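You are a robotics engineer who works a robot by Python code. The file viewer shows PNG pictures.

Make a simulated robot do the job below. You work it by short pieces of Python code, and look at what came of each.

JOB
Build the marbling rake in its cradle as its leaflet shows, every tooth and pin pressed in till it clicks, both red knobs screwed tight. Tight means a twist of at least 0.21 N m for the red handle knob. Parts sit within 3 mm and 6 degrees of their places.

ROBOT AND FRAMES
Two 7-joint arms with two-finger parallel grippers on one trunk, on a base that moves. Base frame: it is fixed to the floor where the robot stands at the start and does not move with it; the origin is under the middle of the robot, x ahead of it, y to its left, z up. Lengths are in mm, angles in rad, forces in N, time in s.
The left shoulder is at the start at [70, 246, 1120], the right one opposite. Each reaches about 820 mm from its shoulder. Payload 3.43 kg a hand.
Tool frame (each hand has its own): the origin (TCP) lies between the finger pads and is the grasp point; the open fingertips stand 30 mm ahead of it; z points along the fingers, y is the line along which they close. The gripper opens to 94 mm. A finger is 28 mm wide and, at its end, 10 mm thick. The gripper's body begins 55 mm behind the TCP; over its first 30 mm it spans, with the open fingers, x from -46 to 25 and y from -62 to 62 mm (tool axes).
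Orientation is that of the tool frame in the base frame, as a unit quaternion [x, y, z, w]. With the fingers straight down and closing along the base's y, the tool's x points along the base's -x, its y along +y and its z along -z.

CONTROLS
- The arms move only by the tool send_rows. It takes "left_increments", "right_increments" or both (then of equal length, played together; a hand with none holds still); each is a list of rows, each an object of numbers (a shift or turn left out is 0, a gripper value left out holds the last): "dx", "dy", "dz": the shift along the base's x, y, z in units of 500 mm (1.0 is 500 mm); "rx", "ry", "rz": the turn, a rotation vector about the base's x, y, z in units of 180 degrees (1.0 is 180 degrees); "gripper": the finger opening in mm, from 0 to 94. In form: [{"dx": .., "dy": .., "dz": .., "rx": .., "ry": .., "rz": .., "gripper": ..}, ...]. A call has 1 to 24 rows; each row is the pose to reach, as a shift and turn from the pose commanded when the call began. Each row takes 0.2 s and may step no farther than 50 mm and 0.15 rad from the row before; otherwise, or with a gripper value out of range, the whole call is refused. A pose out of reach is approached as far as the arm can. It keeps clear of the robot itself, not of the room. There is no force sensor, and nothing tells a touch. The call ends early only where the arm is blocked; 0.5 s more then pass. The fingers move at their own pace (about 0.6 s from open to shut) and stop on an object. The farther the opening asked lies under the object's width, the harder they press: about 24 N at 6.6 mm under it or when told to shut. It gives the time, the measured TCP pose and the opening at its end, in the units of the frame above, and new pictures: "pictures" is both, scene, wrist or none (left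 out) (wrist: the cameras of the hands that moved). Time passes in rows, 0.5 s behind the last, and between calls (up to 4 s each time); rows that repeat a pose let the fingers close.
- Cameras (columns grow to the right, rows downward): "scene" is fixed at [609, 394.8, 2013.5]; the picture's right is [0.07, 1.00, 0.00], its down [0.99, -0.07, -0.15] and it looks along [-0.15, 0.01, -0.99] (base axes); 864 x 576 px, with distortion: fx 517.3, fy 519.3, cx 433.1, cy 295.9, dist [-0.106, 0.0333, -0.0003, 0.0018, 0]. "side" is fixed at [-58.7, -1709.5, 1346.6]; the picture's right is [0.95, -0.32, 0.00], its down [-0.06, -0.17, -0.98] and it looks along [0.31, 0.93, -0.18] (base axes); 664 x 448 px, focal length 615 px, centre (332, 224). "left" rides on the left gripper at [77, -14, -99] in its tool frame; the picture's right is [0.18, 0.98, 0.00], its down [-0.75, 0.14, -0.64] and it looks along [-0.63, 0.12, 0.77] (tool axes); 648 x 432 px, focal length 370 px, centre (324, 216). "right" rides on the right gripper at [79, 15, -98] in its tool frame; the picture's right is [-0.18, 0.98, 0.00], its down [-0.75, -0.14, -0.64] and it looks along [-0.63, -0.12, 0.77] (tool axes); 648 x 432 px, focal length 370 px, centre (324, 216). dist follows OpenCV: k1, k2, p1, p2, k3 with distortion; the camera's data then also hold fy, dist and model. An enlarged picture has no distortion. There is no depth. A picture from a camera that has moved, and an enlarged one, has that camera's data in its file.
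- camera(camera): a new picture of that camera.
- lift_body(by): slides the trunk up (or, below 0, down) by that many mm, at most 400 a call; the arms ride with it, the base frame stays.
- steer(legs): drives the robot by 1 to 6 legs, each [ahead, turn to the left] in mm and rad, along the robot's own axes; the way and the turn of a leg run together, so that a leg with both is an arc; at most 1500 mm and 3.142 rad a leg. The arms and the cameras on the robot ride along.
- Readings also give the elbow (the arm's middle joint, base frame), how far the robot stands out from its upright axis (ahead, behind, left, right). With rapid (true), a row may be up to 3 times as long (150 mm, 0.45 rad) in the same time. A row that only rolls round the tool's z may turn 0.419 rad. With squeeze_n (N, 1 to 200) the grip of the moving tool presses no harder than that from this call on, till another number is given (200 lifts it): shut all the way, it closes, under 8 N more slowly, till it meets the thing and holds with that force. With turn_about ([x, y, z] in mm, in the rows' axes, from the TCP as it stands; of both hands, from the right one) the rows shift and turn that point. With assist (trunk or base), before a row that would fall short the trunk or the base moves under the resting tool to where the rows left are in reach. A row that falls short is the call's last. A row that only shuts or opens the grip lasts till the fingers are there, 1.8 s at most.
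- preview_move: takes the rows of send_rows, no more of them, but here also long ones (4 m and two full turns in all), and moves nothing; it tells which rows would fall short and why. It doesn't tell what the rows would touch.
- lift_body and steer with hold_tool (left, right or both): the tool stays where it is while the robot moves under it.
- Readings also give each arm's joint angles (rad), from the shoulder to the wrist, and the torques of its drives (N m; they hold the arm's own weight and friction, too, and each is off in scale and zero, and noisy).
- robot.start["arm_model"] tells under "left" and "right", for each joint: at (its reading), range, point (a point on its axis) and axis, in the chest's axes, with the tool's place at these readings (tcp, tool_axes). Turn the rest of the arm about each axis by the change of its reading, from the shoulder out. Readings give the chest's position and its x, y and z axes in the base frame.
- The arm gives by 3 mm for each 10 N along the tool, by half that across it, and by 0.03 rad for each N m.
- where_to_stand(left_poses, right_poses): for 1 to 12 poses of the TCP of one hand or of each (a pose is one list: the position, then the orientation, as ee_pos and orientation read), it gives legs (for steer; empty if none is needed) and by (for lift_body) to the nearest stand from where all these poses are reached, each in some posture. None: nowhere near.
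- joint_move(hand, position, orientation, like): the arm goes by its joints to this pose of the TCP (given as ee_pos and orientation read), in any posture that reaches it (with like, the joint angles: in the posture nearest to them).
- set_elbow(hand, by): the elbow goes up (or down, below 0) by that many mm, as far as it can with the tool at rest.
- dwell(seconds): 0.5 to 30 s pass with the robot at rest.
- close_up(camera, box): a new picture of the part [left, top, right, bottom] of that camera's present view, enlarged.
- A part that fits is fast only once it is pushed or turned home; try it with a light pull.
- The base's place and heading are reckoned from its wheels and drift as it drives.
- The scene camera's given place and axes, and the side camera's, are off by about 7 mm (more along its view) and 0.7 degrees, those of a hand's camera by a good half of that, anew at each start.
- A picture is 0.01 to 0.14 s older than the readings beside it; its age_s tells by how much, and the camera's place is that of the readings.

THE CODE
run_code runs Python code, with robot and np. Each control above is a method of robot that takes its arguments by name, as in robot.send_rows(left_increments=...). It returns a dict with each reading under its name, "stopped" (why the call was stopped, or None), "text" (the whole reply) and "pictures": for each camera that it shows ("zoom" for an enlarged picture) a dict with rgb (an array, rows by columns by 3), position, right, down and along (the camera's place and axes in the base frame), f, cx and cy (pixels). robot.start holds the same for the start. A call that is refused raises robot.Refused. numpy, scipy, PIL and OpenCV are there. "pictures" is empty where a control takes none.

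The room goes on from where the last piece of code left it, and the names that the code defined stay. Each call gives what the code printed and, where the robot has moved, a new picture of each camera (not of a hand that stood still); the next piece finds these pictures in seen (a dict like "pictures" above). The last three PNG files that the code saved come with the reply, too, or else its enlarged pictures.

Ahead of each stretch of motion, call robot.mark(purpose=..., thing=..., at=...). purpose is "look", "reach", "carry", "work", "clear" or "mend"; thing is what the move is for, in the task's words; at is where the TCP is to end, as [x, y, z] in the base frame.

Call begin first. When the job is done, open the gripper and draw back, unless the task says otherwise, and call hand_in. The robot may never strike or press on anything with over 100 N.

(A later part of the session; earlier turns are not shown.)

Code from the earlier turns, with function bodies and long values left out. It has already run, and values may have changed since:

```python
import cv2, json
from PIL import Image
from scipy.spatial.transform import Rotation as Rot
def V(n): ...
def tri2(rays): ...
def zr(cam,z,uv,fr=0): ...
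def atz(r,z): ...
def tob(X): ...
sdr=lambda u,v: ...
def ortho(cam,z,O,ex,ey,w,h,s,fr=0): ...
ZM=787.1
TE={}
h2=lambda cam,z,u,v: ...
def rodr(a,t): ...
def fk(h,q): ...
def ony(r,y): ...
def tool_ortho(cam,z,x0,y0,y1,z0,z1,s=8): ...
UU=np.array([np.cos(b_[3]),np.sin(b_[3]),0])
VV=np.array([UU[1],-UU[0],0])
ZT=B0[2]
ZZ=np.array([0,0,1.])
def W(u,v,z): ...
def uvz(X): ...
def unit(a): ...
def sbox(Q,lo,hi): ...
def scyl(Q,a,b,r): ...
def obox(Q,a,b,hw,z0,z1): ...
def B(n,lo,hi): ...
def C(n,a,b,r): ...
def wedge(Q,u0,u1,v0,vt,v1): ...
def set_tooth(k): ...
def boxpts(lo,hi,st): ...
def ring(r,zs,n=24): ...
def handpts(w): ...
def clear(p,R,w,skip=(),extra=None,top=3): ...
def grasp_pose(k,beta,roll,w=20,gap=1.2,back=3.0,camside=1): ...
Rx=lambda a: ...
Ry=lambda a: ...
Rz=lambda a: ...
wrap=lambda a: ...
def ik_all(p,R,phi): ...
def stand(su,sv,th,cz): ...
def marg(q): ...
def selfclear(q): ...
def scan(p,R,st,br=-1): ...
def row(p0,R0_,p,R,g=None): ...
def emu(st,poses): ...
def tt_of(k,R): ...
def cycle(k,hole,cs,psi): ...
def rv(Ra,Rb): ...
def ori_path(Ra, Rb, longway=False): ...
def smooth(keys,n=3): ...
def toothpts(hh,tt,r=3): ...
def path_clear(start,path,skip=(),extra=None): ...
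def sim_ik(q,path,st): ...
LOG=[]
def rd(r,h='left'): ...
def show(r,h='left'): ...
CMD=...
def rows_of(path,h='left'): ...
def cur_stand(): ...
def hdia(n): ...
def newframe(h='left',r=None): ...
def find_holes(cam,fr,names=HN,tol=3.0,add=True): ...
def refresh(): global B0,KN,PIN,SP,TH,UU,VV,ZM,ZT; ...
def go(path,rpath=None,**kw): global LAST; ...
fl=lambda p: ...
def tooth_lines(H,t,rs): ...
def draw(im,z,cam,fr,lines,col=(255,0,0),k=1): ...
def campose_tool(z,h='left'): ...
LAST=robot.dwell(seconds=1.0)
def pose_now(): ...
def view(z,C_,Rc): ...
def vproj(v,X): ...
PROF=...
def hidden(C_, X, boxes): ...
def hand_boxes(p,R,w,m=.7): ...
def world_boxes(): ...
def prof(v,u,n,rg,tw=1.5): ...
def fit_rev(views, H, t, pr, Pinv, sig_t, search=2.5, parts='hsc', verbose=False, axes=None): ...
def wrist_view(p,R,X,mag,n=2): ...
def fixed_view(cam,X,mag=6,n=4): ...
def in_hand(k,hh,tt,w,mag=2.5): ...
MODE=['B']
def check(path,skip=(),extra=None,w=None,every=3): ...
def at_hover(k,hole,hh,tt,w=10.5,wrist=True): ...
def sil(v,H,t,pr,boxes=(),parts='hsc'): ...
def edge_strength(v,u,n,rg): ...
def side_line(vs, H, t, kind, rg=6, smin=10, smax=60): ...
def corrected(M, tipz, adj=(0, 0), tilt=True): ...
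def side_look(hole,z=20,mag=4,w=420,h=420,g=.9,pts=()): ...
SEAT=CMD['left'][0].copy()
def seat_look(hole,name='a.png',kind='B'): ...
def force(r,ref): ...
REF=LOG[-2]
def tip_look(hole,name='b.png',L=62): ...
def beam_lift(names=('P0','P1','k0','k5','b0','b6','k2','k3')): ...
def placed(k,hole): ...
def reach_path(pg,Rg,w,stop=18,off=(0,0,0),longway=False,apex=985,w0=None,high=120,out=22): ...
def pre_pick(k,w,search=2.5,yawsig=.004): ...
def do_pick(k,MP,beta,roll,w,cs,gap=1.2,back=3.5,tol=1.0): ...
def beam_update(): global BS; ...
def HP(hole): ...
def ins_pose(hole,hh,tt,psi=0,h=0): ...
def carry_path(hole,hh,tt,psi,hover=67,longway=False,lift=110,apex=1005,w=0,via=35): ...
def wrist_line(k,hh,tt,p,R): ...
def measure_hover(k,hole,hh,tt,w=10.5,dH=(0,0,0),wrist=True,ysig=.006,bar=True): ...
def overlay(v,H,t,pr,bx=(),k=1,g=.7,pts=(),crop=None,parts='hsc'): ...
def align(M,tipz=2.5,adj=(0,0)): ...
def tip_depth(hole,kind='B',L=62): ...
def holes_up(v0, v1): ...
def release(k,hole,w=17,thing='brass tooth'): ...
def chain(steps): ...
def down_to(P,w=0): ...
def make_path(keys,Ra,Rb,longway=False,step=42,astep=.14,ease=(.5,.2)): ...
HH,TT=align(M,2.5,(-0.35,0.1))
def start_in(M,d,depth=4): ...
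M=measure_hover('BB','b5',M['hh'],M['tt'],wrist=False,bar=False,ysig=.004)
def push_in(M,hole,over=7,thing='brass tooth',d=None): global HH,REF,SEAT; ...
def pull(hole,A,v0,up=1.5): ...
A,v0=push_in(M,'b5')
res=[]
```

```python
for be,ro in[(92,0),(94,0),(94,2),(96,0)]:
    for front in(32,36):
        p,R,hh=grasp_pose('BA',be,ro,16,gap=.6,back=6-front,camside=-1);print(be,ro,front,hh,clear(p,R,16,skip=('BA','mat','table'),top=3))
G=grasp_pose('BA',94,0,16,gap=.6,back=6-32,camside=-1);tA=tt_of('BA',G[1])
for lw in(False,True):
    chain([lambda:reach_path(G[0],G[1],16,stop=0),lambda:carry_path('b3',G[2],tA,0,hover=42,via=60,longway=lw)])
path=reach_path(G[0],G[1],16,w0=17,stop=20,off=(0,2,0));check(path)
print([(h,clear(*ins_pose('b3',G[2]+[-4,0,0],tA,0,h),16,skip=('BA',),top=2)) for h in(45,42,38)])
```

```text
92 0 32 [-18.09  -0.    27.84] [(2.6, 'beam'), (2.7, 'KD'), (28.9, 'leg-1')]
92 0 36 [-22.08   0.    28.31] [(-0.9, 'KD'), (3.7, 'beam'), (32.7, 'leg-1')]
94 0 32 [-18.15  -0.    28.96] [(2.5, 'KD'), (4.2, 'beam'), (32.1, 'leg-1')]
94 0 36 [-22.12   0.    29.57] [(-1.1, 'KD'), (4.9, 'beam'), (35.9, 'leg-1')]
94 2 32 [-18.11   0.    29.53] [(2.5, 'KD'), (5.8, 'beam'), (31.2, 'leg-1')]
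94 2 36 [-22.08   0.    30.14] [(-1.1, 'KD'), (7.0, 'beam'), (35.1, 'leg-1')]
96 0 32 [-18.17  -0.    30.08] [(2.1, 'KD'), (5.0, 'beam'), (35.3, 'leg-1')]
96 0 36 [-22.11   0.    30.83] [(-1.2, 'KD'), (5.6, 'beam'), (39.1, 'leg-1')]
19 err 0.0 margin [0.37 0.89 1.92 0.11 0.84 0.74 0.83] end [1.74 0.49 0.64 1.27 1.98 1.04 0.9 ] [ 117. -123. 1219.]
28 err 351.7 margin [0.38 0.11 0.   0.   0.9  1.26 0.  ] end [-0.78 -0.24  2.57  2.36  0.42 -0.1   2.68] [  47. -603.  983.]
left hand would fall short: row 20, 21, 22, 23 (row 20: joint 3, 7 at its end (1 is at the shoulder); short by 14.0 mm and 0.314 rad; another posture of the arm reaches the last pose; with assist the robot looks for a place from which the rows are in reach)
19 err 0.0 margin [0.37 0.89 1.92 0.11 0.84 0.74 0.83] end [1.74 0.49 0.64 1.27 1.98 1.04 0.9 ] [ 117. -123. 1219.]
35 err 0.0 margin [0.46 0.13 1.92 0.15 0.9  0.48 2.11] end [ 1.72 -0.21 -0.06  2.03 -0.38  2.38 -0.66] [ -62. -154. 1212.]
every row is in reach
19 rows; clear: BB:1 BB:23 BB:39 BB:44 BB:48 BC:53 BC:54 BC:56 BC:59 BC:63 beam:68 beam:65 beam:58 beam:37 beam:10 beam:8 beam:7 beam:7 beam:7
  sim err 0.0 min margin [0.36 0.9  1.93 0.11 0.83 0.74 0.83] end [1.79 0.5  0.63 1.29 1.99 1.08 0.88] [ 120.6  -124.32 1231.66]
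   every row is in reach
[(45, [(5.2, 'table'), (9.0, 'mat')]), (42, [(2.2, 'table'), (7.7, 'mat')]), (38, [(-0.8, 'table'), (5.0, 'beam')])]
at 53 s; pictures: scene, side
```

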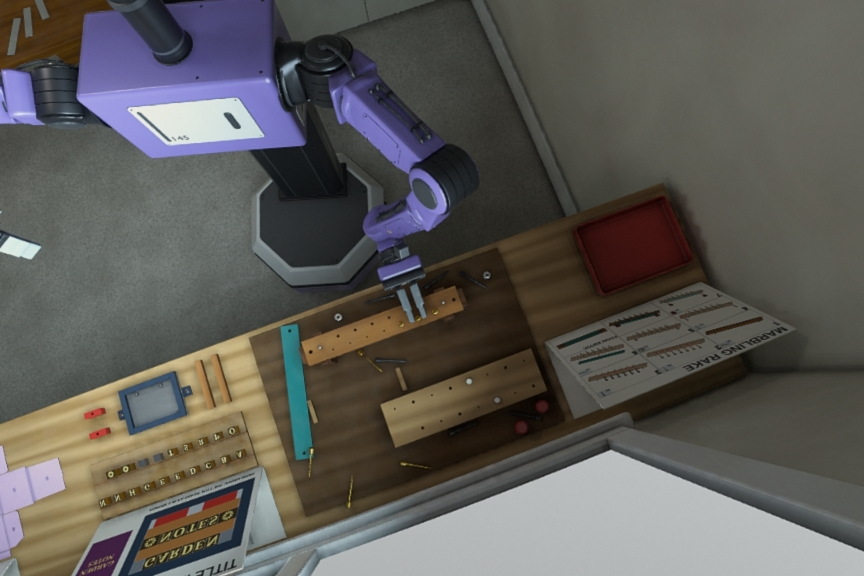

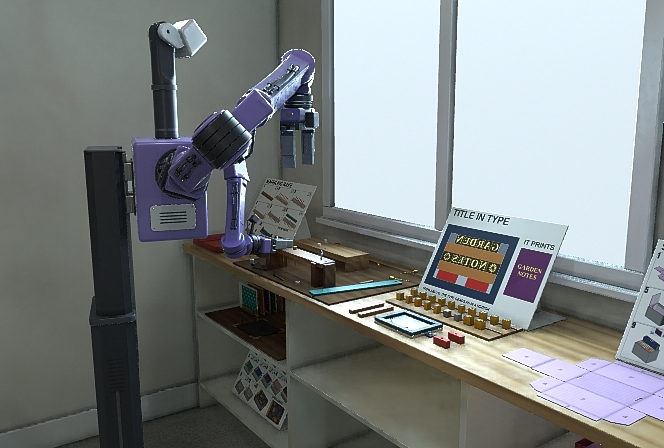

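```python
G=grasp_pose('BA',92,0,16,gap=.6,back=6-32,camside=-1)
path=reach_path(G[0],G[1],16,w0=17,stop=20,off=(1,6,0));print(path_clear(CMD['left'],path)[-7:])
robot.mark(purpose='reach',thing='brass tooth',at=fl(G[0]))
go(path)
def pre_pick(k,w,search=2.5,yawsig=.004,s=10,mag=2.5):
    p,R=pose_now();H,Tp=TE[k];t=unit(Tp-H);MODE[0]=k[0];v=wrist_view(p,R,H+s*t,mag);bx=hand_boxes(p,R,w)+world_boxes()
    H2,t2,q=fit_rev([(v,bx)],H,t,PROF[k[0]],np.diag([1/2,1/2,1/.03]),np.array([yawsig,.001]),search=search)
    yaw=np.cross(t,t2)[2];print('pose-cmd',p-CMD['left'][0],(rv(CMD['left'][1],R)*1000).round(1),'tooth shift',H2-H,'yaw mrad',round(yaw*1000,1),q)
    Image.fromarray(overlay(v,H2,t2,PROF[k[0]],bx)).save('a.png')
    return p,R,H2,t2
MP=pre_pick('BA',15.6,s=34,mag=2)
```

```text
[(59.5, 'beam'), (40.7, 'beam'), (12.2, 'beam'), (9.3, 'beam'), (8.6, 'beam'), (7.8, 'KD'), (7.8, 'KD')]
t 57.3 stop None | uvz [-59.91  56.94 839.3 ] read-cmd [-1.96  2.37  0.34] [ 0.  3. -0.] w 16.6 
  q [1.833, 0.457, 0.545, 1.314, 2.061, 1.005, 0.906] tau [20.79, -1.74, 4.09, -2.3, 0.0, -0.06, 0.1] elbow [ 110. -125. 1243.] chest [0.2, 0.0, 1199.2]
pose-cmd [-1.98  3.01  0.98] [ 0.8  1.4 -0.5] tooth shift [-0.98  0.95 -0.  ] yaw mrad -10.9 (91, 0.76)
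at 57 s; pictures: scene, left, side, a.png
```

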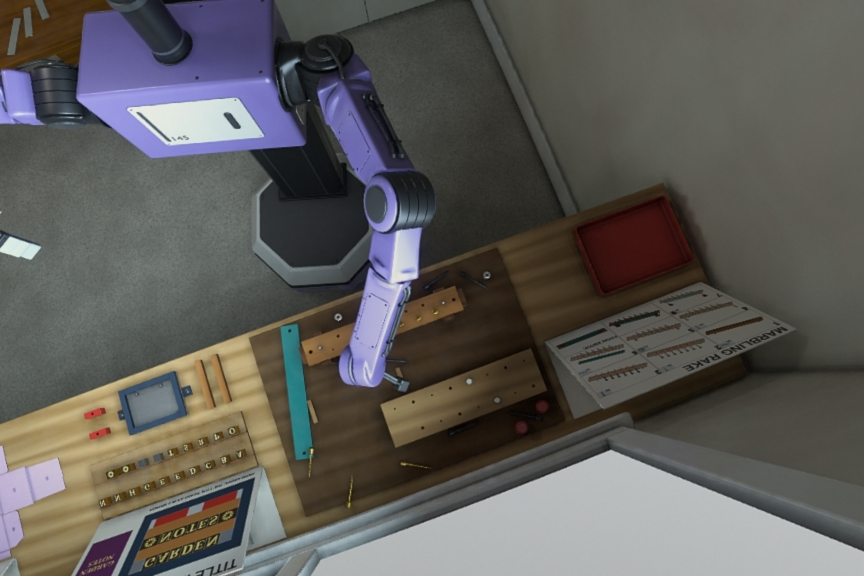

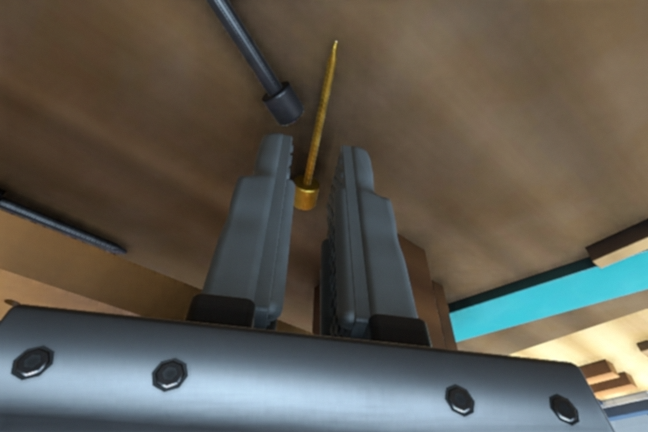

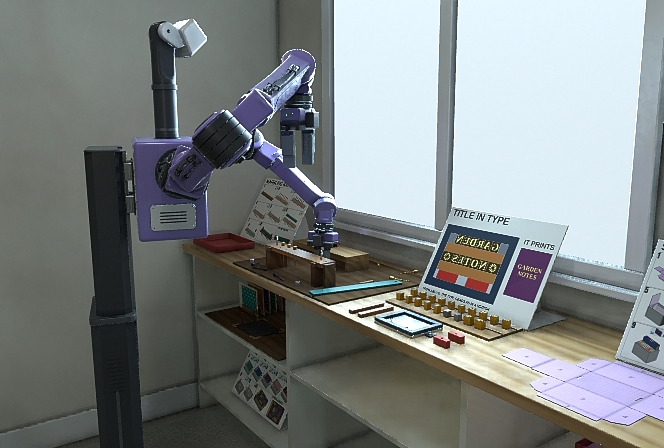

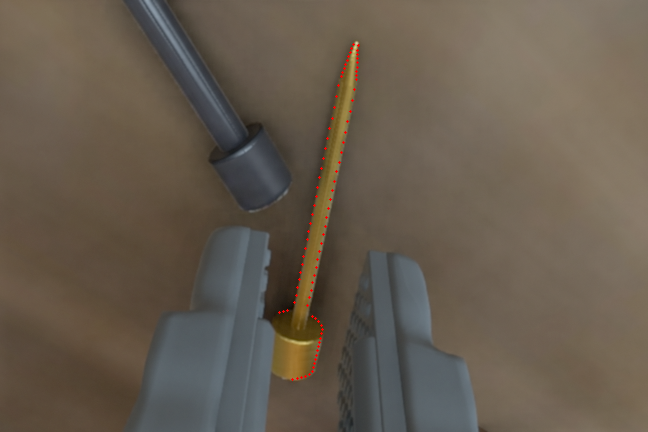

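```python
def descend(k,MP,beta,roll,w,cs,gap=1.2,back=3.5,s=10,mag=2.5):
    p,R,H2,t2=MP;old=TE[k];TE[k]=[H2,H2+68*t2];pg,Rg,hh=grasp_pose(k,beta,roll,w,gap,back,cs);TE[k]=old
    c0,Rc0=CMD['left'];pc=pg-(p-c0);Rc=Rot.from_rotvec(-rv(Rc0,R)).as_matrix()@Rg
    d=pc-c0;up=-Rg[:,2]
    go([(pc+up*abs(d[2])*.8,Rc,w),(pc+up*abs(d[2])*.5,Rc,w),(pc+up*abs(d[2])*.15,Rc,w),(pc,Rc,w),(pc,Rc,w)])
    p,R=pose_now();MODE[0]=k[0];v=wrist_view(p,R,H2+s*t2,mag);bx=hand_boxes(p,R,w)+world_boxes()
    H3,t3,q=fit_rev([(v,bx)],H2,t2,PROF[k[0]],np.diag([1/1.5,1/1.5,1/.03]),np.array([.004,.001]),search=2)
    h3=R.T@(H3-p);print('head in tool',h3,'wanted',hh,q);Image.fromarray(overlay(v,H3,t3,PROF[k[0]],bx)).save('a.png')
    return h3,R.T@t3,hh
h3,t3,hw=descend('BA',MP,92,0,16,-1,gap=.8,back=6-32.3,s=30,mag=2)
```

```text
t 58.4 stop None | uvz [-66.52  50.06 820.3 ] read-cmd [-0.95  0.41  1.99] [3. 3. 1.] w 16.6 
  q [1.785, 0.438, 0.553, 1.297, 2.056, 0.97, 0.925] tau [20.99, -1.86, 4.24, -2.54, 0.03, -0.07, 0.1] elbow [ 105. -120. 1233.] chest [0.3, 0.0, 1199.2]
head in tool [-17.96  -1.98  28.75] wanted [-18.39   0.    28.07] (79, 0.74)
at 58 s; pictures: scene, left, side, a.png
```

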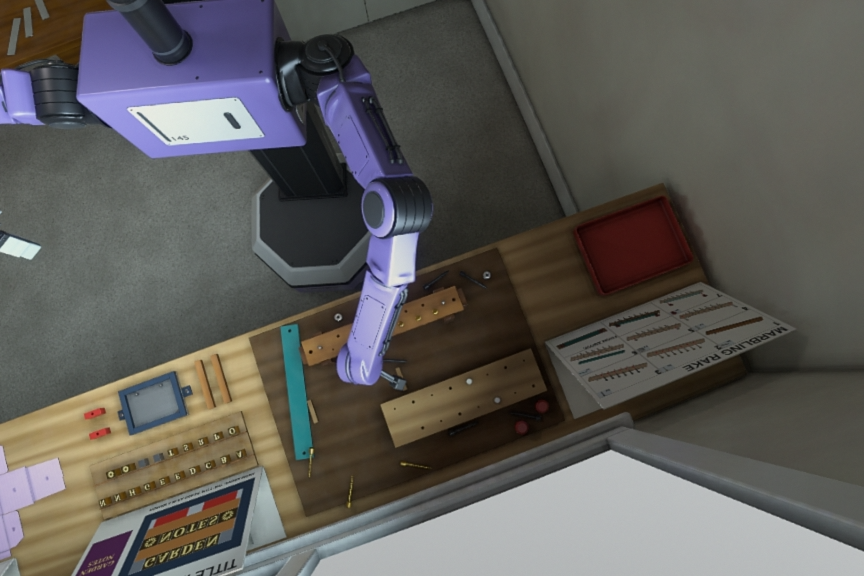

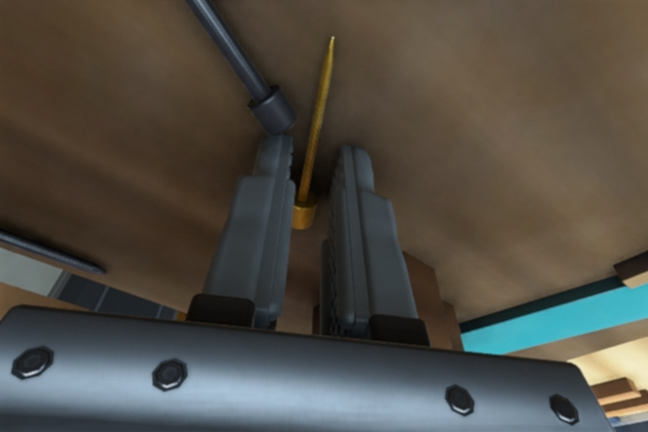

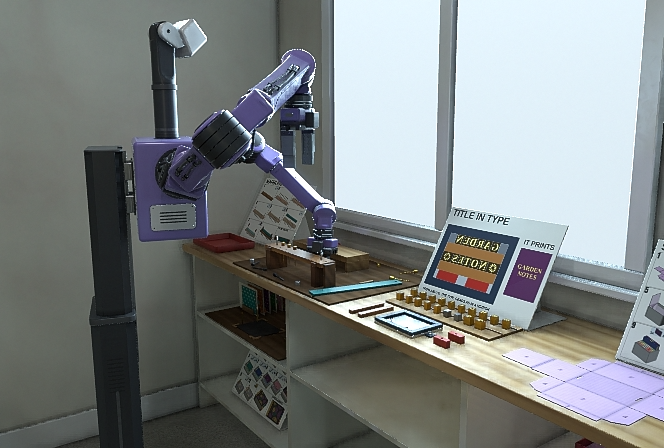

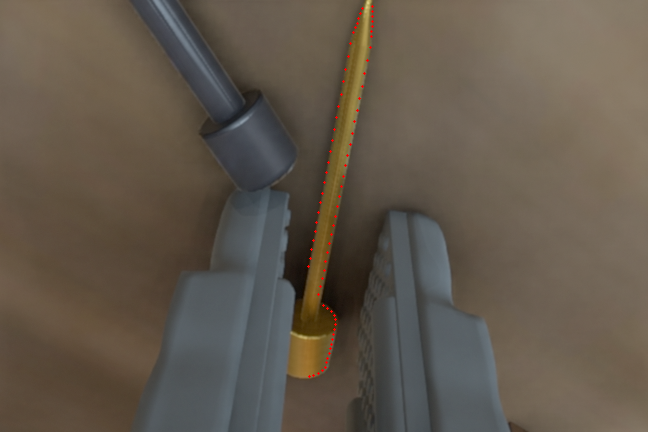

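```python
c0,Rc=CMD['left'];pc=c0+Rc@np.array([3.6,-1.,0])-ZZ*1.0
go([(pc,Rc,16),(pc,Rc,16),(pc,Rc,0)])
p,R=pose_now();v=wrist_view(p,R,p+R@(h3+30*t3),2);print(p-CMD['left'][0],'corner over mat',(p+R@[14,0,30])[2]-ZM)
Image.fromarray(overlay(v,p+R@np.array([-21.5,0,28]),R@t3,PROF['B'],hand_boxes(p,R,2))).save('a.png')
```

```text
t 59.6 stop None | uvz [-63.65  52.69 819.2 ] read-cmd [-1.09  0.68  2.31] [1. 2. 1.] w 1.9 
  q [1.78, 0.443, 0.557, 1.288, 2.058, 0.974, 0.911] tau [19.31, -1.02, 3.54, -2.48, 0.0, -0.01, 0.07] elbow [ 107. -122. 1231.] chest [-0.1, -0.1, 1199.2]
[-0.8   1.18  2.12] corner over mat 0.5153313678797531
at 60 s; pictures: scene, left, side, a.png
```

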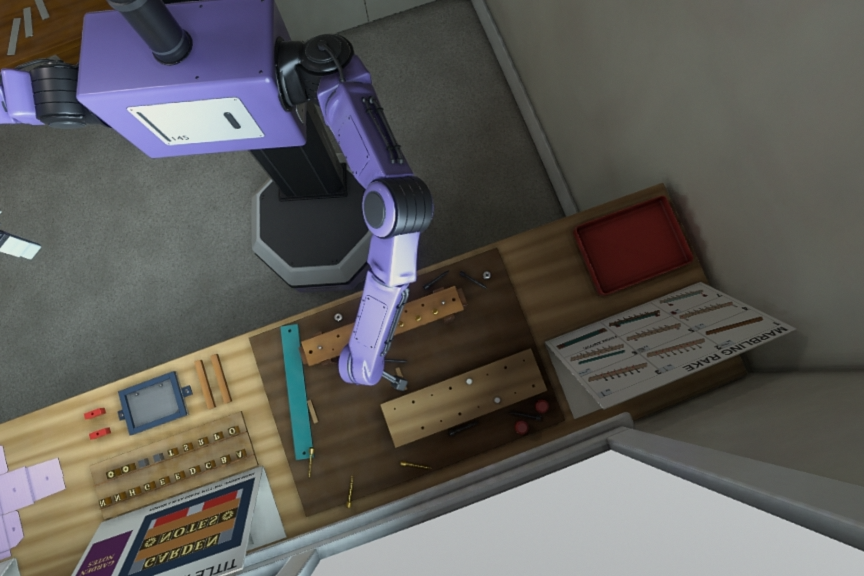

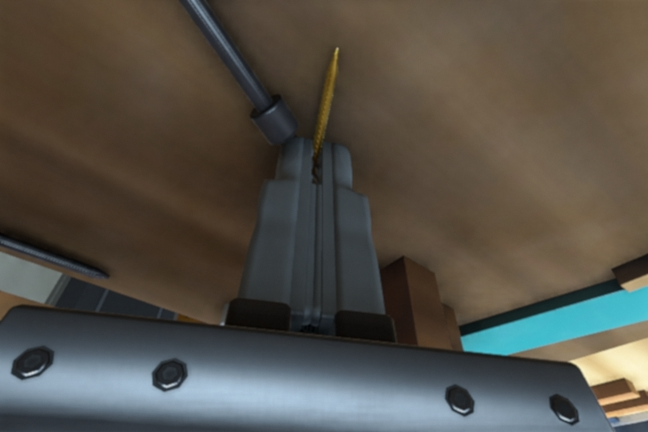

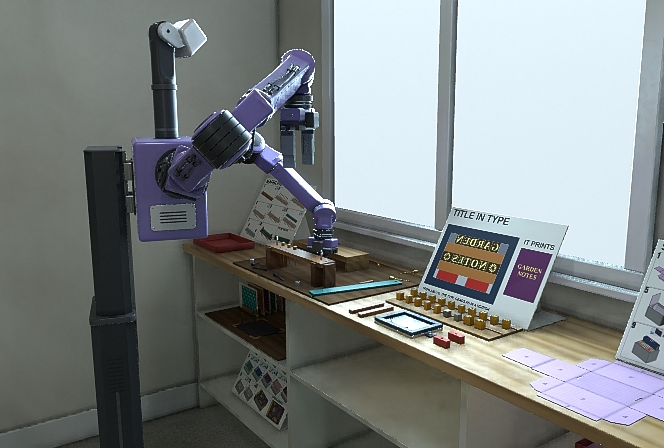

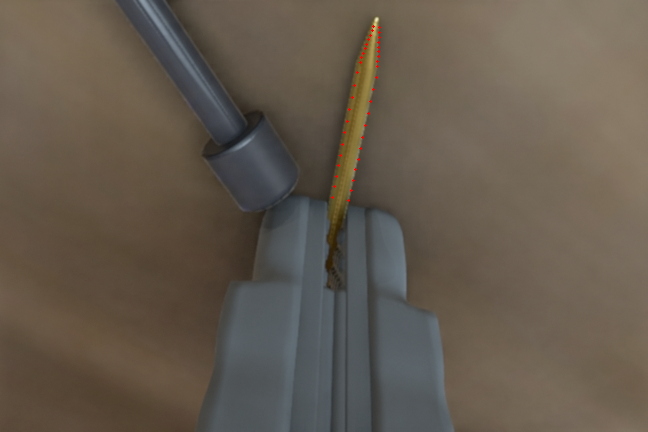

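```python
HH=np.array([-21.,0,28]);TT=unit(t3*[1,0,1])
def carry_path(hole,hh,tt,psi,hover=67,longway=False,lift=110,apex=1005,w=0,via=35,side=(0,0)):
    p0,Ra=CMD['left'];pb,Rb=ins_pose(hole,hh,tt,psi,hover);sd=side[0]*UU+side[1]*VV
    k1=p0-Ra[:,2]*35+sd*.5;k2=p0-Ra[:,2]*lift+sd;mid=(k2+pb)/2;mid[2]=apex
    keys=[(p0,0,0,w),(k1,0,0,w),(k2,0.02,0.02,w),(mid,.55,.6,w),(pb+ZZ*via,1,1,w),(pb,1,1,w)]
    path=make_path(keys,Ra,Rb,longway);return path+[path[-1]]
path=carry_path('b3',HH,TT,0,longway=True,side=(-6,22),apex=985);s=check(path,skip=('BA',),extra=toothpts(HH,TT,1.5),w=3)
assert 'every row' in s
robot.mark(purpose='carry',thing='brass tooth',at=fl(ins_pose('b3',HH,TT,0,42)[0]))
go(path)
def measure_hover(k,hole,hh,tt,w=10.5,dH=(0,0,0),wrist=True,ysig=.006,bar=True,smin=10):
    if bar: beam_update()
    p,R=pose_now();Hc=HP(hole);pr=PROF[k[0]];MODE[0]=k[0];ims=[]
    if wrist:
        hh,tt,im=wrist_line(k,hh,tt,p,R);ims=[cv2.resize(im[:,215:435],(326,640))]
    H=p+R@hh;t=R@tt
    print('readings: tip-hole',uvz(H+68*t)-uvz(Hc),'pose-cmd',p-CMD['left'][0],(rv(CMD['left'][1],R)*1000).round(1))
    vs=fixed_view('side',H+40*t);vt=fixed_view('scene',H+40*t);vs['mode']='U';vt['mode']='U'
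    a,o0,sl,q=side_line(vs,H,t,k[0],smin=smin,smax=min(60,H[2]-ZT-2));f=unit(R[:,2]-t*(t@R[:,2]))
    if smin>10: o0+=sl*50;sl=0
    H1=H+f*o0/(f@a)+W(*dH)-W(0,0,0);t1=unit(t+f*sl/(f@a))
    bx=hand_boxes(p+H1-H,R,w+1)+world_boxes()
    H2,t2,_=fit_rev([(vt,bx)],H1,t1,pr,np.diag([1/2,1/2,1/.01]),np.array([1e-4,1e-4]),search=2,parts='h')
    t2=t1;bx=hand_boxes(p+H2-H,R,w+1)+world_boxes()
    H3,t3,q3=fit_rev([(vs,bx),(vt,bx)],H2,t2,pr,np.diag([1/1,1/1,1/.8]),np.array([ysig,.03]),search=.7 if smin==10 else 1.2,axes=(R[:,1],f))
    tip=H3+68*t3;print('side line',round(o0,2),round(sl,3),round(q,2),'| head-hole',uvz(H3)-uvz(Hc),'tip-hole',uvz(tip)-uvz(Hc),'tilt mrad',(np.array([t3@UU,t3@VV])*1000).round(0),'vs readings',uvz(H3)-uvz(H),q3)
    dn=np.array([tip[0],tip[1],ZT]);pts=[(Hc,(0,0,255)),(tip,(0,160,0))]
    A=overlay(vs,H3,t3,pr,bx,4,.9,pts+[(dn,(255,0,255))],(H3+36*t3,200,640));Bm=overlay(vt,H3,t3,pr,bx,7,.8,pts,(H3+34*t3,460,640))
    Image.fromarray(np.hstack([A,Bm]+ims)).save('a.png')
    return dict(p=p,R=R,H=H3,t=t3,Hc=Hc,vs=vs,vt=vt,hh=R.T@(H3-p),tt=R.T@t3)
M=measure_hover('BA','b3',HH,TT,w=2,wrist=False,smin=40)
```

```text
35 rows; clear: KD:2 beam:18 beam:20 beam:26 beam:30 beam:33 beam:36 beam:39 beam:42 beam:45 beam:48 beam:52 beam:55 beam:58 beam:62 beam:66 beam:70 beam:72 beam:75 beam:77 beam:77 beam:76 beam:72 beam:68 beam:63 beam:58 beam:53 beam:48 beam:44 beam:40 beam:35 beam:28 beam:13 beam:5 beam:5
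  sim err 0.0 min margin [0.51 0.14 1.98 0.19 0.82 0.55 2.11] end [ 1.83 -0.2  -0.04  2.12 -0.36  2.31 -0.63] [ -57.55 -156.04 1242.56]
   left hand would fall short: row 20, 21, 22, 23, 24 (row 20: joint 2, 7 at its end (1 is at the shoulder); short by 2.0 mm and 0.855 rad; another posture of the arm reaches the last pose; with assist the robot looks for a place from which the rows are in reach)
Traceback (most recent call last):
  File "code62", line 9, in <module>
    assert 'every row' in s
           ^^^^^^^^^^^^^^^^
AssertionError
at 60 s; pictures: scene, side
```

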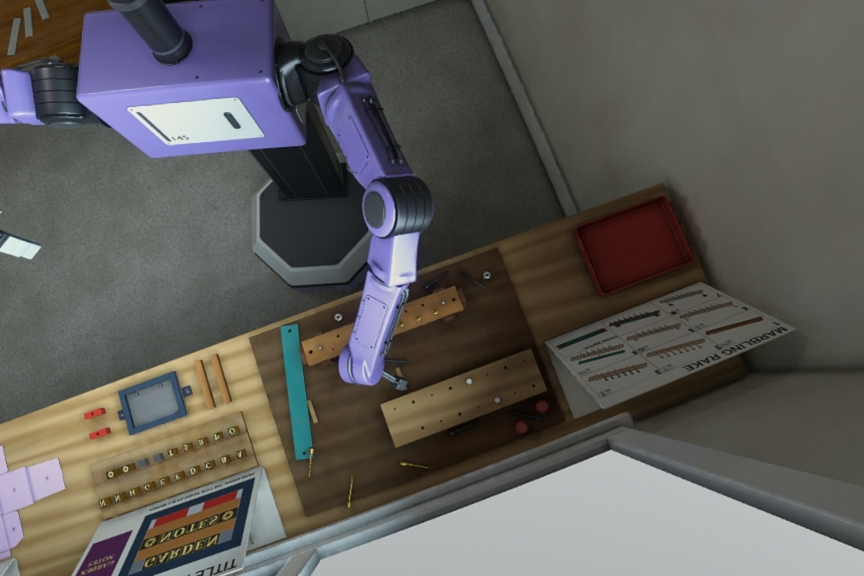

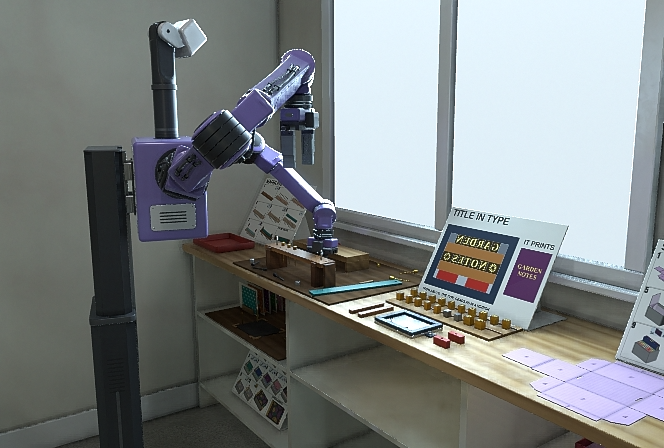

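```python
BOW=[0.]
def ori_path(Ra,Rb,longway=False):
    za,zb=Ra[:,2],Rb[:,2];ax=np.cross(za,zb);s=np.linalg.norm(ax);an=np.arctan2(s,za@zb);ax=ax/s if s>1e-9 else Ra[:,0]
    M=(rodr(ax,an)@Ra).T@Rb;tw=np.arctan2(M[1,0],M[0,0]);bow=BOW[0] if an>.5 else 0
    if longway: tw-=2*np.pi*np.sign(tw)
    side=ax*np.sign(ax@UU)
    def f_(f,g=None):
        R=rodr(ax,an*f)@Ra;b=unit(np.cross(R[:,2],side))
        return rodr(b,bow*np.sin(np.pi*f))@R@Rz(tw*(f if g is None else g))
    return f_,an,tw
_mp=make_path
def make_path(keys,Ra,Rb,longway=False,step=42,astep=.14,ease=(.5,.2)):
    while True:
        pa=_mp(keys,Ra,Rb,longway,step,astep,ease);Rs=[Ra]+[x[1] for x in pa]
        if max(np.linalg.norm(rv(a,b)) for a,b in zip(Rs[:-1],Rs[1:]))<.148: return pa
        astep*=.96
def measure_hover(k,hole,hh,tt,w=10.5,dH=(0,0,0),wrist=True,ysig=.006,bar=True,smin=10):
    if bar: beam_update()
    p,R=pose_now();Hc=HP(hole);pr=PROF[k[0]];MODE[0]=k[0];ims=[]
    if wrist:
        hh,tt,im=wrist_line(k,hh,tt,p,R);ims=[cv2.resize(im[:,215:435],(326,640))]
    H=p+R@hh;t=R@tt
    print('readings: tip-hole',uvz(H+68*t)-uvz(Hc),'pose-cmd',p-CMD['left'][0],(rv(CMD['left'][1],R)*1000).round(1))
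    vs=fixed_view('side',H+40*t);vt=fixed_view('scene',H+40*t);vs['mode']='U';vt['mode']='U'
    a,o0,sl,q=side_line(vs,H,t,k[0],smin=smin,smax=min(60,H[2]-ZT-2));f=unit(R[:,2]-t*(t@R[:,2]))
    if smin>10: o0+=sl*50;sl=0
    H1=H+f*o0/(f@a)+W(*dH)-W(0,0,0);t1=unit(t+f*sl/(f@a))
    bx=hand_boxes(p+H1-H,R,w+1)+world_boxes()
    H2,t2,_=fit_rev([(vt,bx)],H1,t1,pr,np.diag([1/2,1/2,1/.01]),np.array([1e-4,1e-4]),search=2,parts='h')
    t2=t1;bx=hand_boxes(p+H2-H,R,w+1)+world_boxes()
    H3,t3,q3=fit_rev([(vs,bx),(vt,bx)],H2,t2,pr,np.diag([1/1,1/1,1/.8]),np.array([ysig,.03]),search=.7 if smin==10 else 1.2,axes=(R[:,1],f))
    tip=H3+68*t3;print('side line',round(o0,2),round(sl,3),round(q,2),'| head-hole',uvz(H3)-uvz(Hc),'tip-hole',uvz(tip)-uvz(Hc),'tilt mrad',(np.array([t3@UU,t3@VV])*1000).round(0),'vs readings',uvz(H3)-uvz(H),q3)
    dn=np.array([tip[0],tip[1],ZT]);pts=[(Hc,(0,0,255)),(tip,(0,160,0))]
    A=overlay(vs,H3,t3,pr,bx,4,.9,pts+[(dn,(255,0,255))],(H3+36*t3,200,640));Bm=overlay(vt,H3,t3,pr,bx,7,.8,pts,(H3+34*t3,460,640))
    Image.fromarray(np.hstack([A,Bm]+ims)).save('a.png')
    return dict(p=p,R=R,H=H3,t=t3,Hc=Hc,vs=vs,vt=vt,hh=R.T@(H3-p),tt=R.T@t3)
for bow,lw in[(.3,True),(-.3,False),(0,False),(.5,True)]:
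    BOW[0]=bow;path=carry_path('b3',HH,TT,0,longway=lw,side=(-6,22),apex=985);print(bow,lw);s=check(path,skip=('BA',),extra=toothpts(HH,TT,1.5),w=3)
```

```text
0.3 True
35 rows; clear: KD:2 beam:18 beam:20 beam:26 beam:30 beam:33 beam:36 beam:39 beam:43 beam:47 beam:50 beam:54 beam:58 beam:62 beam:66 beam:69 beam:72 beam:75 beam:76 beam:76 beam:75 beam:72 beam:68 beam:64 beam:60 beam:56 beam:52 beam:48 beam:44 beam:40 beam:35 beam:28 beam:13 beam:5 beam:5
  sim err 0.0 min margin [0.54 0.12 1.98 0.24 0.82 0.55 2.11] end [ 1.83 -0.21 -0.04  2.12 -0.34  2.31 -0.62] [ -59.76 -157.19 1242.34]
   left hand would fall short: row 21, 22, 23, 24 (row 21: joint 2, 7 at its end (1 is at the shoulder); short by 2.0 mm and 0.82 rad; another posture of the arm reaches the last pose; with assist the robot looks for a place from which the rows are in reach)
-0.3 False
28 rows; clear: KD:2 beam:18 beam:21 beam:30 beam:38 beam:44 beam:51 beam:55 beam:60 beam:64 beam:66 beam:67 beam:69 beam:68 beam:66 beam:63 beam:61 beam:58 beam:55 beam:52 beam:49 beam:45 beam:41 beam:36 beam:28 beam:13 beam:5 beam:5
  sim err 478.1 min margin [0.55 0.85 0.   0.11 0.82 1.58 0.  ] end [-0.23  0.84  2.57  2.12 -1.54  1.28  3.  ] [ 279.85 -372.59  993.54]
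   left hand would fall short: row 15, 16, 17, 18, 19, 20, 21, 22, 23, 24 (row 15: joint 5, 7 at its end (1 is at the shoulder); short by 6.0 mm and 0.105 rad; another posture of the arm reaches the last pose; with assist the robot looks for a place from which the rows are in reach)
0 False
28 rows; clear: KD:2 beam:18 beam:21 beam:30 beam:37 beam:43 beam:48 beam:54 beam:58 beam:62 beam:66 beam:68 beam:70 beam:71 BC:68 BC:65 BC:61 BC:58 BC:54 BC:51 BC:48 BC:45 beam:41 beam:36 beam:28 beam:13 beam:5 beam:5
  sim err 343.6 min margin [0.38 0.09 0.   0.   0.82 1.27 0.  ] end [-0.77 -0.3   2.57  2.44  0.26  0.03  2.74] [  30.89 -603.46  986.88]
   left hand would fall short: row 16, 17, 18, 19, 20, 21, 22, 23, 24 (row 16: joint 3, 7 at its end (1 is at the shoulder); short by 4.0 mm and 0.105 rad; another posture of the arm reaches the last pose; with assist the robot looks for a place from which the rows are in reach)
0.5 True
35 rows; clear: KD:2 beam:18 beam:20 beam:26 beam:29 beam:33 beam:36 beam:40 beam:44 beam:48 beam:52 beam:56 beam:60 beam:64 beam:68 beam:71 beam:74 beam:75 beam:75 beam:75 beam:74 beam:70 beam:66 beam:62 beam:59 beam:55 beam:51 beam:47 beam:43 beam:39 beam:35 beam:28 beam:13 beam:5 beam:5
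  sim err 0.0 min margin [0.6  0.11 1.99 0.26 0.82 0.56 2.11] end [ 1.83 -0.21 -0.04  2.12 -0.34  2.31 -0.62] [ -60.68 -157.68 1242.24]
   left hand would fall short: row 21, 22, 23, 24 (row 21: joint 2, 7 at its end (1 is at the shoulder); short by 2.0 mm and 0.873 rad; another posture of the arm reaches the last pose; with assist the robot looks for a place from which the rows are in reach)
at 60 s; pictures: scene, side
```

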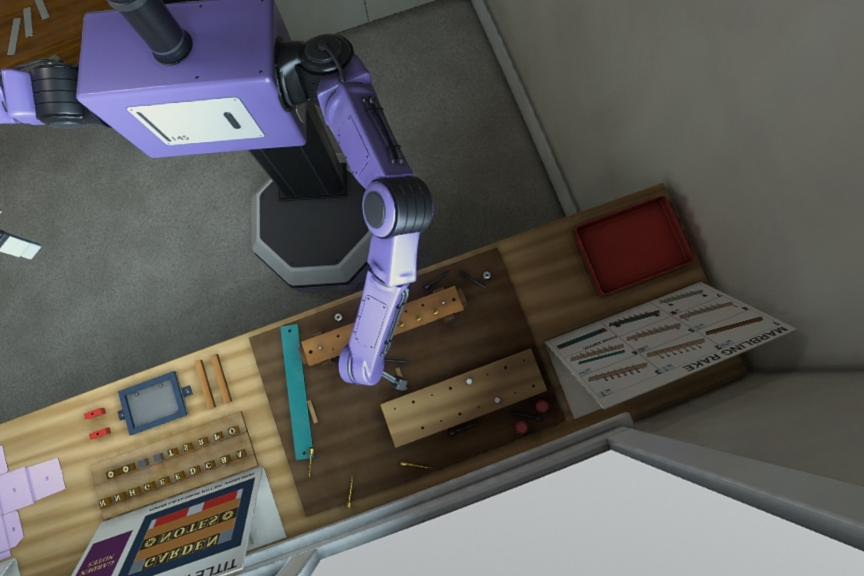

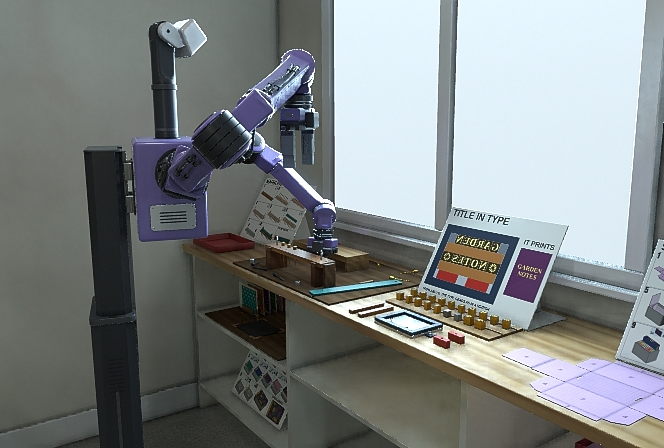

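```python
def rows_of(path,h='left'):
    out=[];prev=np.zeros(3)
    for p,R,w in path:
        o=row(CMD[h][0],CMD[h][1],p,R,w);r=np.array([o['rx'],o['ry'],o['rz']]);n=np.linalg.norm(r)
        if n>.3:
            alt=r*(n-2)/n
            if np.linalg.norm(alt-prev)<np.linalg.norm(r-prev): r=alt
        o['rx'],o['ry'],o['rz']=map(float,r);prev=r;out.append(o)
    return out
BOW[0]=.2;path=carry_path('b3',HH,TT,0,longway=True,side=(-6,22),apex=985);s=check(path,skip=('BA',),extra=toothpts(HH,TT,1.5),w=3)
print([round(float(np.linalg.norm([o['rx'],o['ry'],o['rz']])),2) for o in rows_of(path)])
if 'every row' in s:
    robot.mark(purpose='carry',thing='brass tooth',at=fl(ins_pose('b3',HH,TT,0,42)[0]))
    go(path);M=measure_hover('BA','b3',HH,TT,w=2,wrist=False,smin=40)
```

```text
35 rows; clear: KD:2 beam:18 beam:20 beam:26 beam:30 beam:33 beam:36 beam:39 beam:42 beam:46 beam:49 beam:53 beam:57 beam:60 beam:65 beam:68 beam:71 beam:74 beam:76 beam:76 beam:76 beam:74 beam:70 beam:65 beam:61 beam:56 beam:52 beam:48 beam:44 beam:40 beam:35 beam:28 beam:13 beam:5 beam:5
  sim err 0.0 min margin [0.52 0.12 1.98 0.22 0.82 0.55 2.11] end [ 1.83 -0.21 -0.04  2.12 -0.35  2.31 -0.63] [ -59.21 -156.9  1242.4 ]
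   every row is in reach
[0.0, 0.01, 0.04, 0.08, 0.12, 0.17, 0.21, 0.25, 0.29, 0.33, 0.37, 0.41, 0.45, 0.49, 0.53, 0.57, 0.61, 0.64, 0.68, 0.72, 0.75, 0.79, 0.83, 0.86, 0.9, 0.93, 0.96, 1.0, 1.03, 1.06, 1.09, 1.11, 1.11, 1.11, 1.11]
t 68.8 stop None | uvz [  0.35 -15.55 921.8 ] read-cmd [-0.47  0.89 -0.28] [-2. -3. -1.] w 1.9 
  q [1.826, -0.192, -0.031, 2.122, -0.374, 2.332, -0.651] tau [15.28, -0.17, -1.34, 0.38, 0.3, 0.64, 0.04] elbow [ -53. -155. 1246.] chest [0.3, 0.0, 1199.1]
bar shift [-0.56 -0.47  0.03] n 12 res 0.24
readings: tip-hole [ 0.59 -0.27  4.52] pose-cmd [-0.86  0.53 -0.52] [-1.8 -1.9  0.5]
side line 0.73 0 0.64 | head-hole [-0.1  -0.44 72.54] tip-hole [-0.81 -1.71  4.56] tilt mrad [-10. -19.] vs readings [-0.85 -0.08  0.02] (132, 0.78)
at 69 s; pictures: scene, left, side, a.png
```

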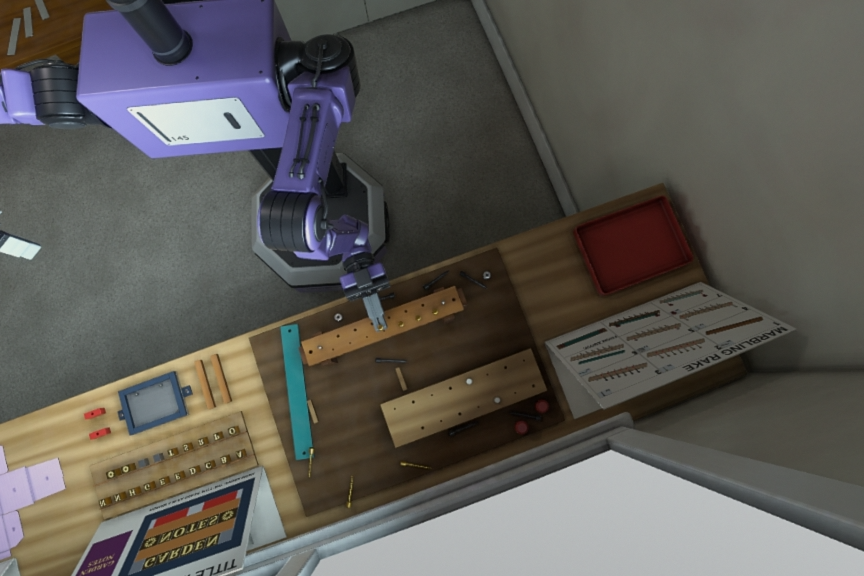

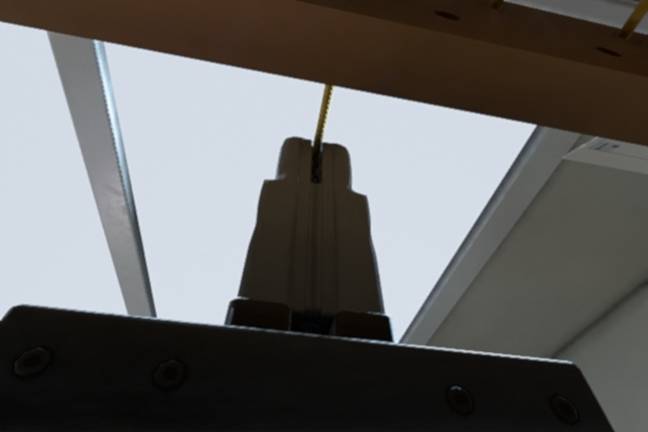

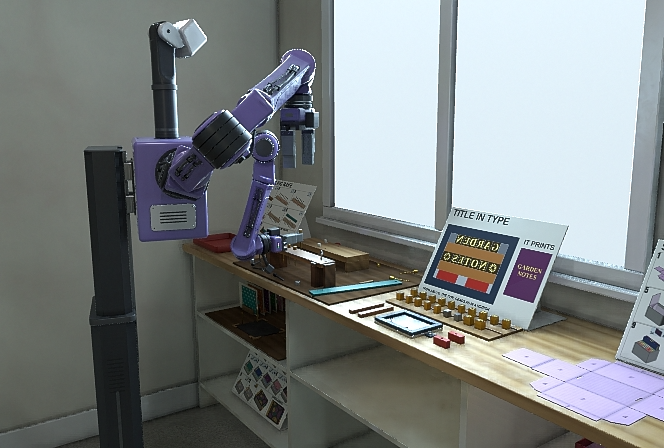

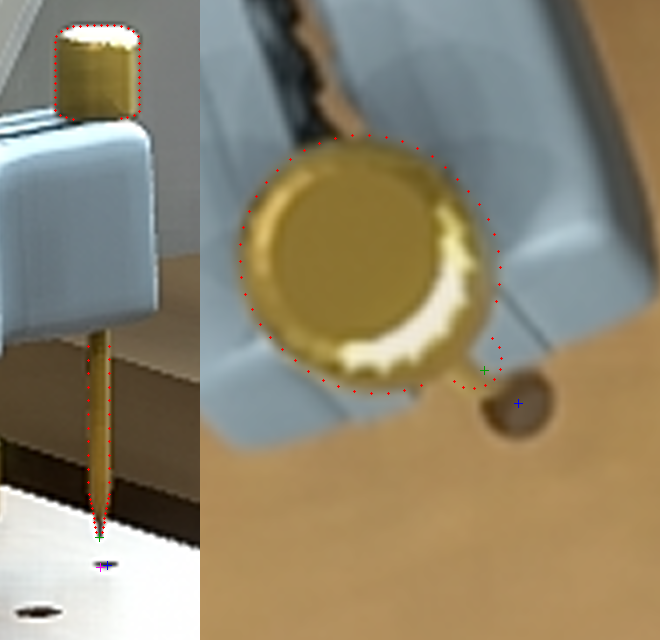

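```python
HH,TT=align(M,2.0,(-0.1,0.3));M=measure_hover('BA','b3',HH,TT,w=2,wrist=False,bar=False,smin=40)
for h in(45,42,40): print(h,clear(M['p']-ZZ*(M['H'][2]-6-ZT-h),M['R'],16,skip=('BA',),top=2))
```

```text
shift [ 0.36  0.76 -2.92]
t 69.6 stop None | uvz [  0.13 -14.47 919.8 ] read-cmd [0.01 0.42 0.64] [ 1. -2.  2.] w 1.9 
  q [1.806, -0.204, -0.045, 2.105, -0.37, 2.346, -0.658] tau [15.21, 0.43, -1.28, 0.4, 0.21, 0.66, 0.07] elbow [ -57. -154. 1240.] chest [0.2, 0.1, 1199.1]
readings: tip-hole [-0.18  0.62  2.65] pose-cmd [-0.19  0.37  0.13] [ 1.3 -1.4  1.3]
side line 1.64 0 0.67 | head-hole [ 0.85  0.06 70.27] tip-hole [ 0.68 -0.47  2.27] tilt mrad [-3. -8.] vs readings [ 1.24 -0.53 -0.38] (133, 0.76)
45 [(8.7, 'table'), (12.1, 'mat')]
42 [(5.7, 'table'), (10.2, 'mat')]
40 [(3.7, 'table'), (8.9, 'beam')]
at 70 s; pictures: scene, left, side, a.png
```

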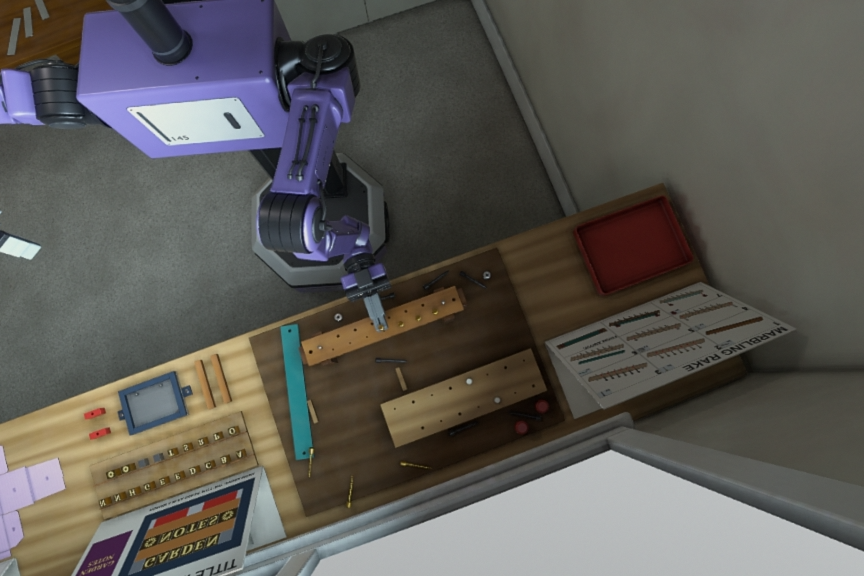

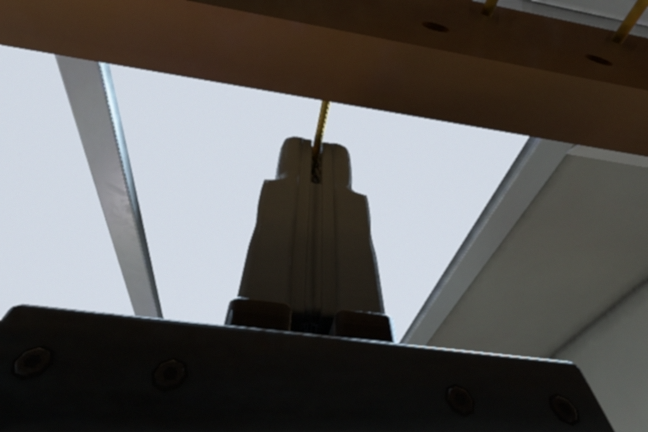

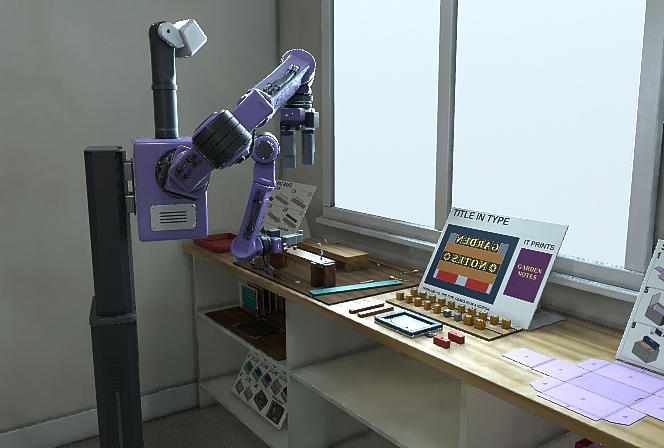

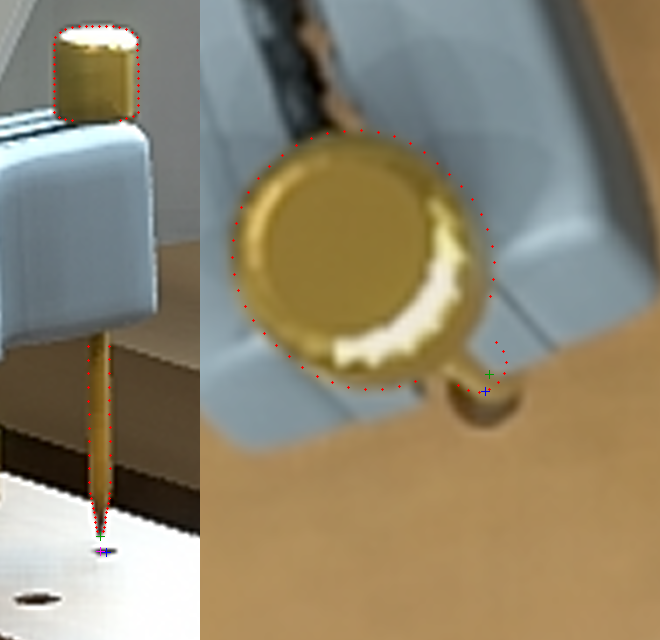

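```python
c0,Rc=CMD['left'];d=-.45*UU+.2*VV
robot.mark(purpose='work',thing='brass tooth',at=fl(c0-ZZ*23))
go([(c0+d-ZZ*1,Rc,0),(c0+d-ZZ*4,Rc,0),(c0+d-ZZ*10,Rc,0),(c0+d-ZZ*18,Rc,0),(c0+d-ZZ*23,Rc,0)])
M=measure_hover('BA','b3',M['hh'],M['tt'],w=2,wrist=False,bar=False,smin=38) if False else M
p,R=pose_now();print('head underside',uvz(p+R@M['hh'])-uvz(M['Hc'])-[0,0,6],force(LAST,LOG[-2]))
A,v0=tip_depth('b3',L=40)
if (p+R@M['hh'])[2]-6-ZT<44.5:
    go([(c0+d-ZZ*23,Rc,18)]);Bm,v1=tip_depth('b3');Image.fromarray(np.hstack([A,Bm])).save('a.png')
```

```text
t 71.2 stop None | uvz [ -1.24 -15.82 898.3 ] read-cmd [-1.21 -0.9   2.14] [ 1. -4. -0.] w 1.9 
  q [1.726, -0.211, -0.054, 2.03, -0.361, 2.353, -0.665] tau [14.9, -1.61, -0.52, 0.34, -0.06, 0.49, 0.07] elbow [ -61. -154. 1211.] chest [0.2, 0.3, 1199.1]
head underside [-1.1  -0.99 42.57] [ 2.   1.6 -0.5]
t 71.8 stop None | uvz [ -1.78 -15.77 898.  ] read-cmd [-1.01 -1.4   1.84] [ 3. -3.  1.] w 17.9 
  q [1.724, -0.211, -0.052, 2.028, -0.36, 2.353, -0.665] tau [15.71, 0.28, -1.07, 0.46, 0.26, 0.65, 0.05] elbow [ -60. -153. 1214.] chest [0.2, 0.0, 1199.1]
at 72 s; pictures: scene, left, side, a.png
```

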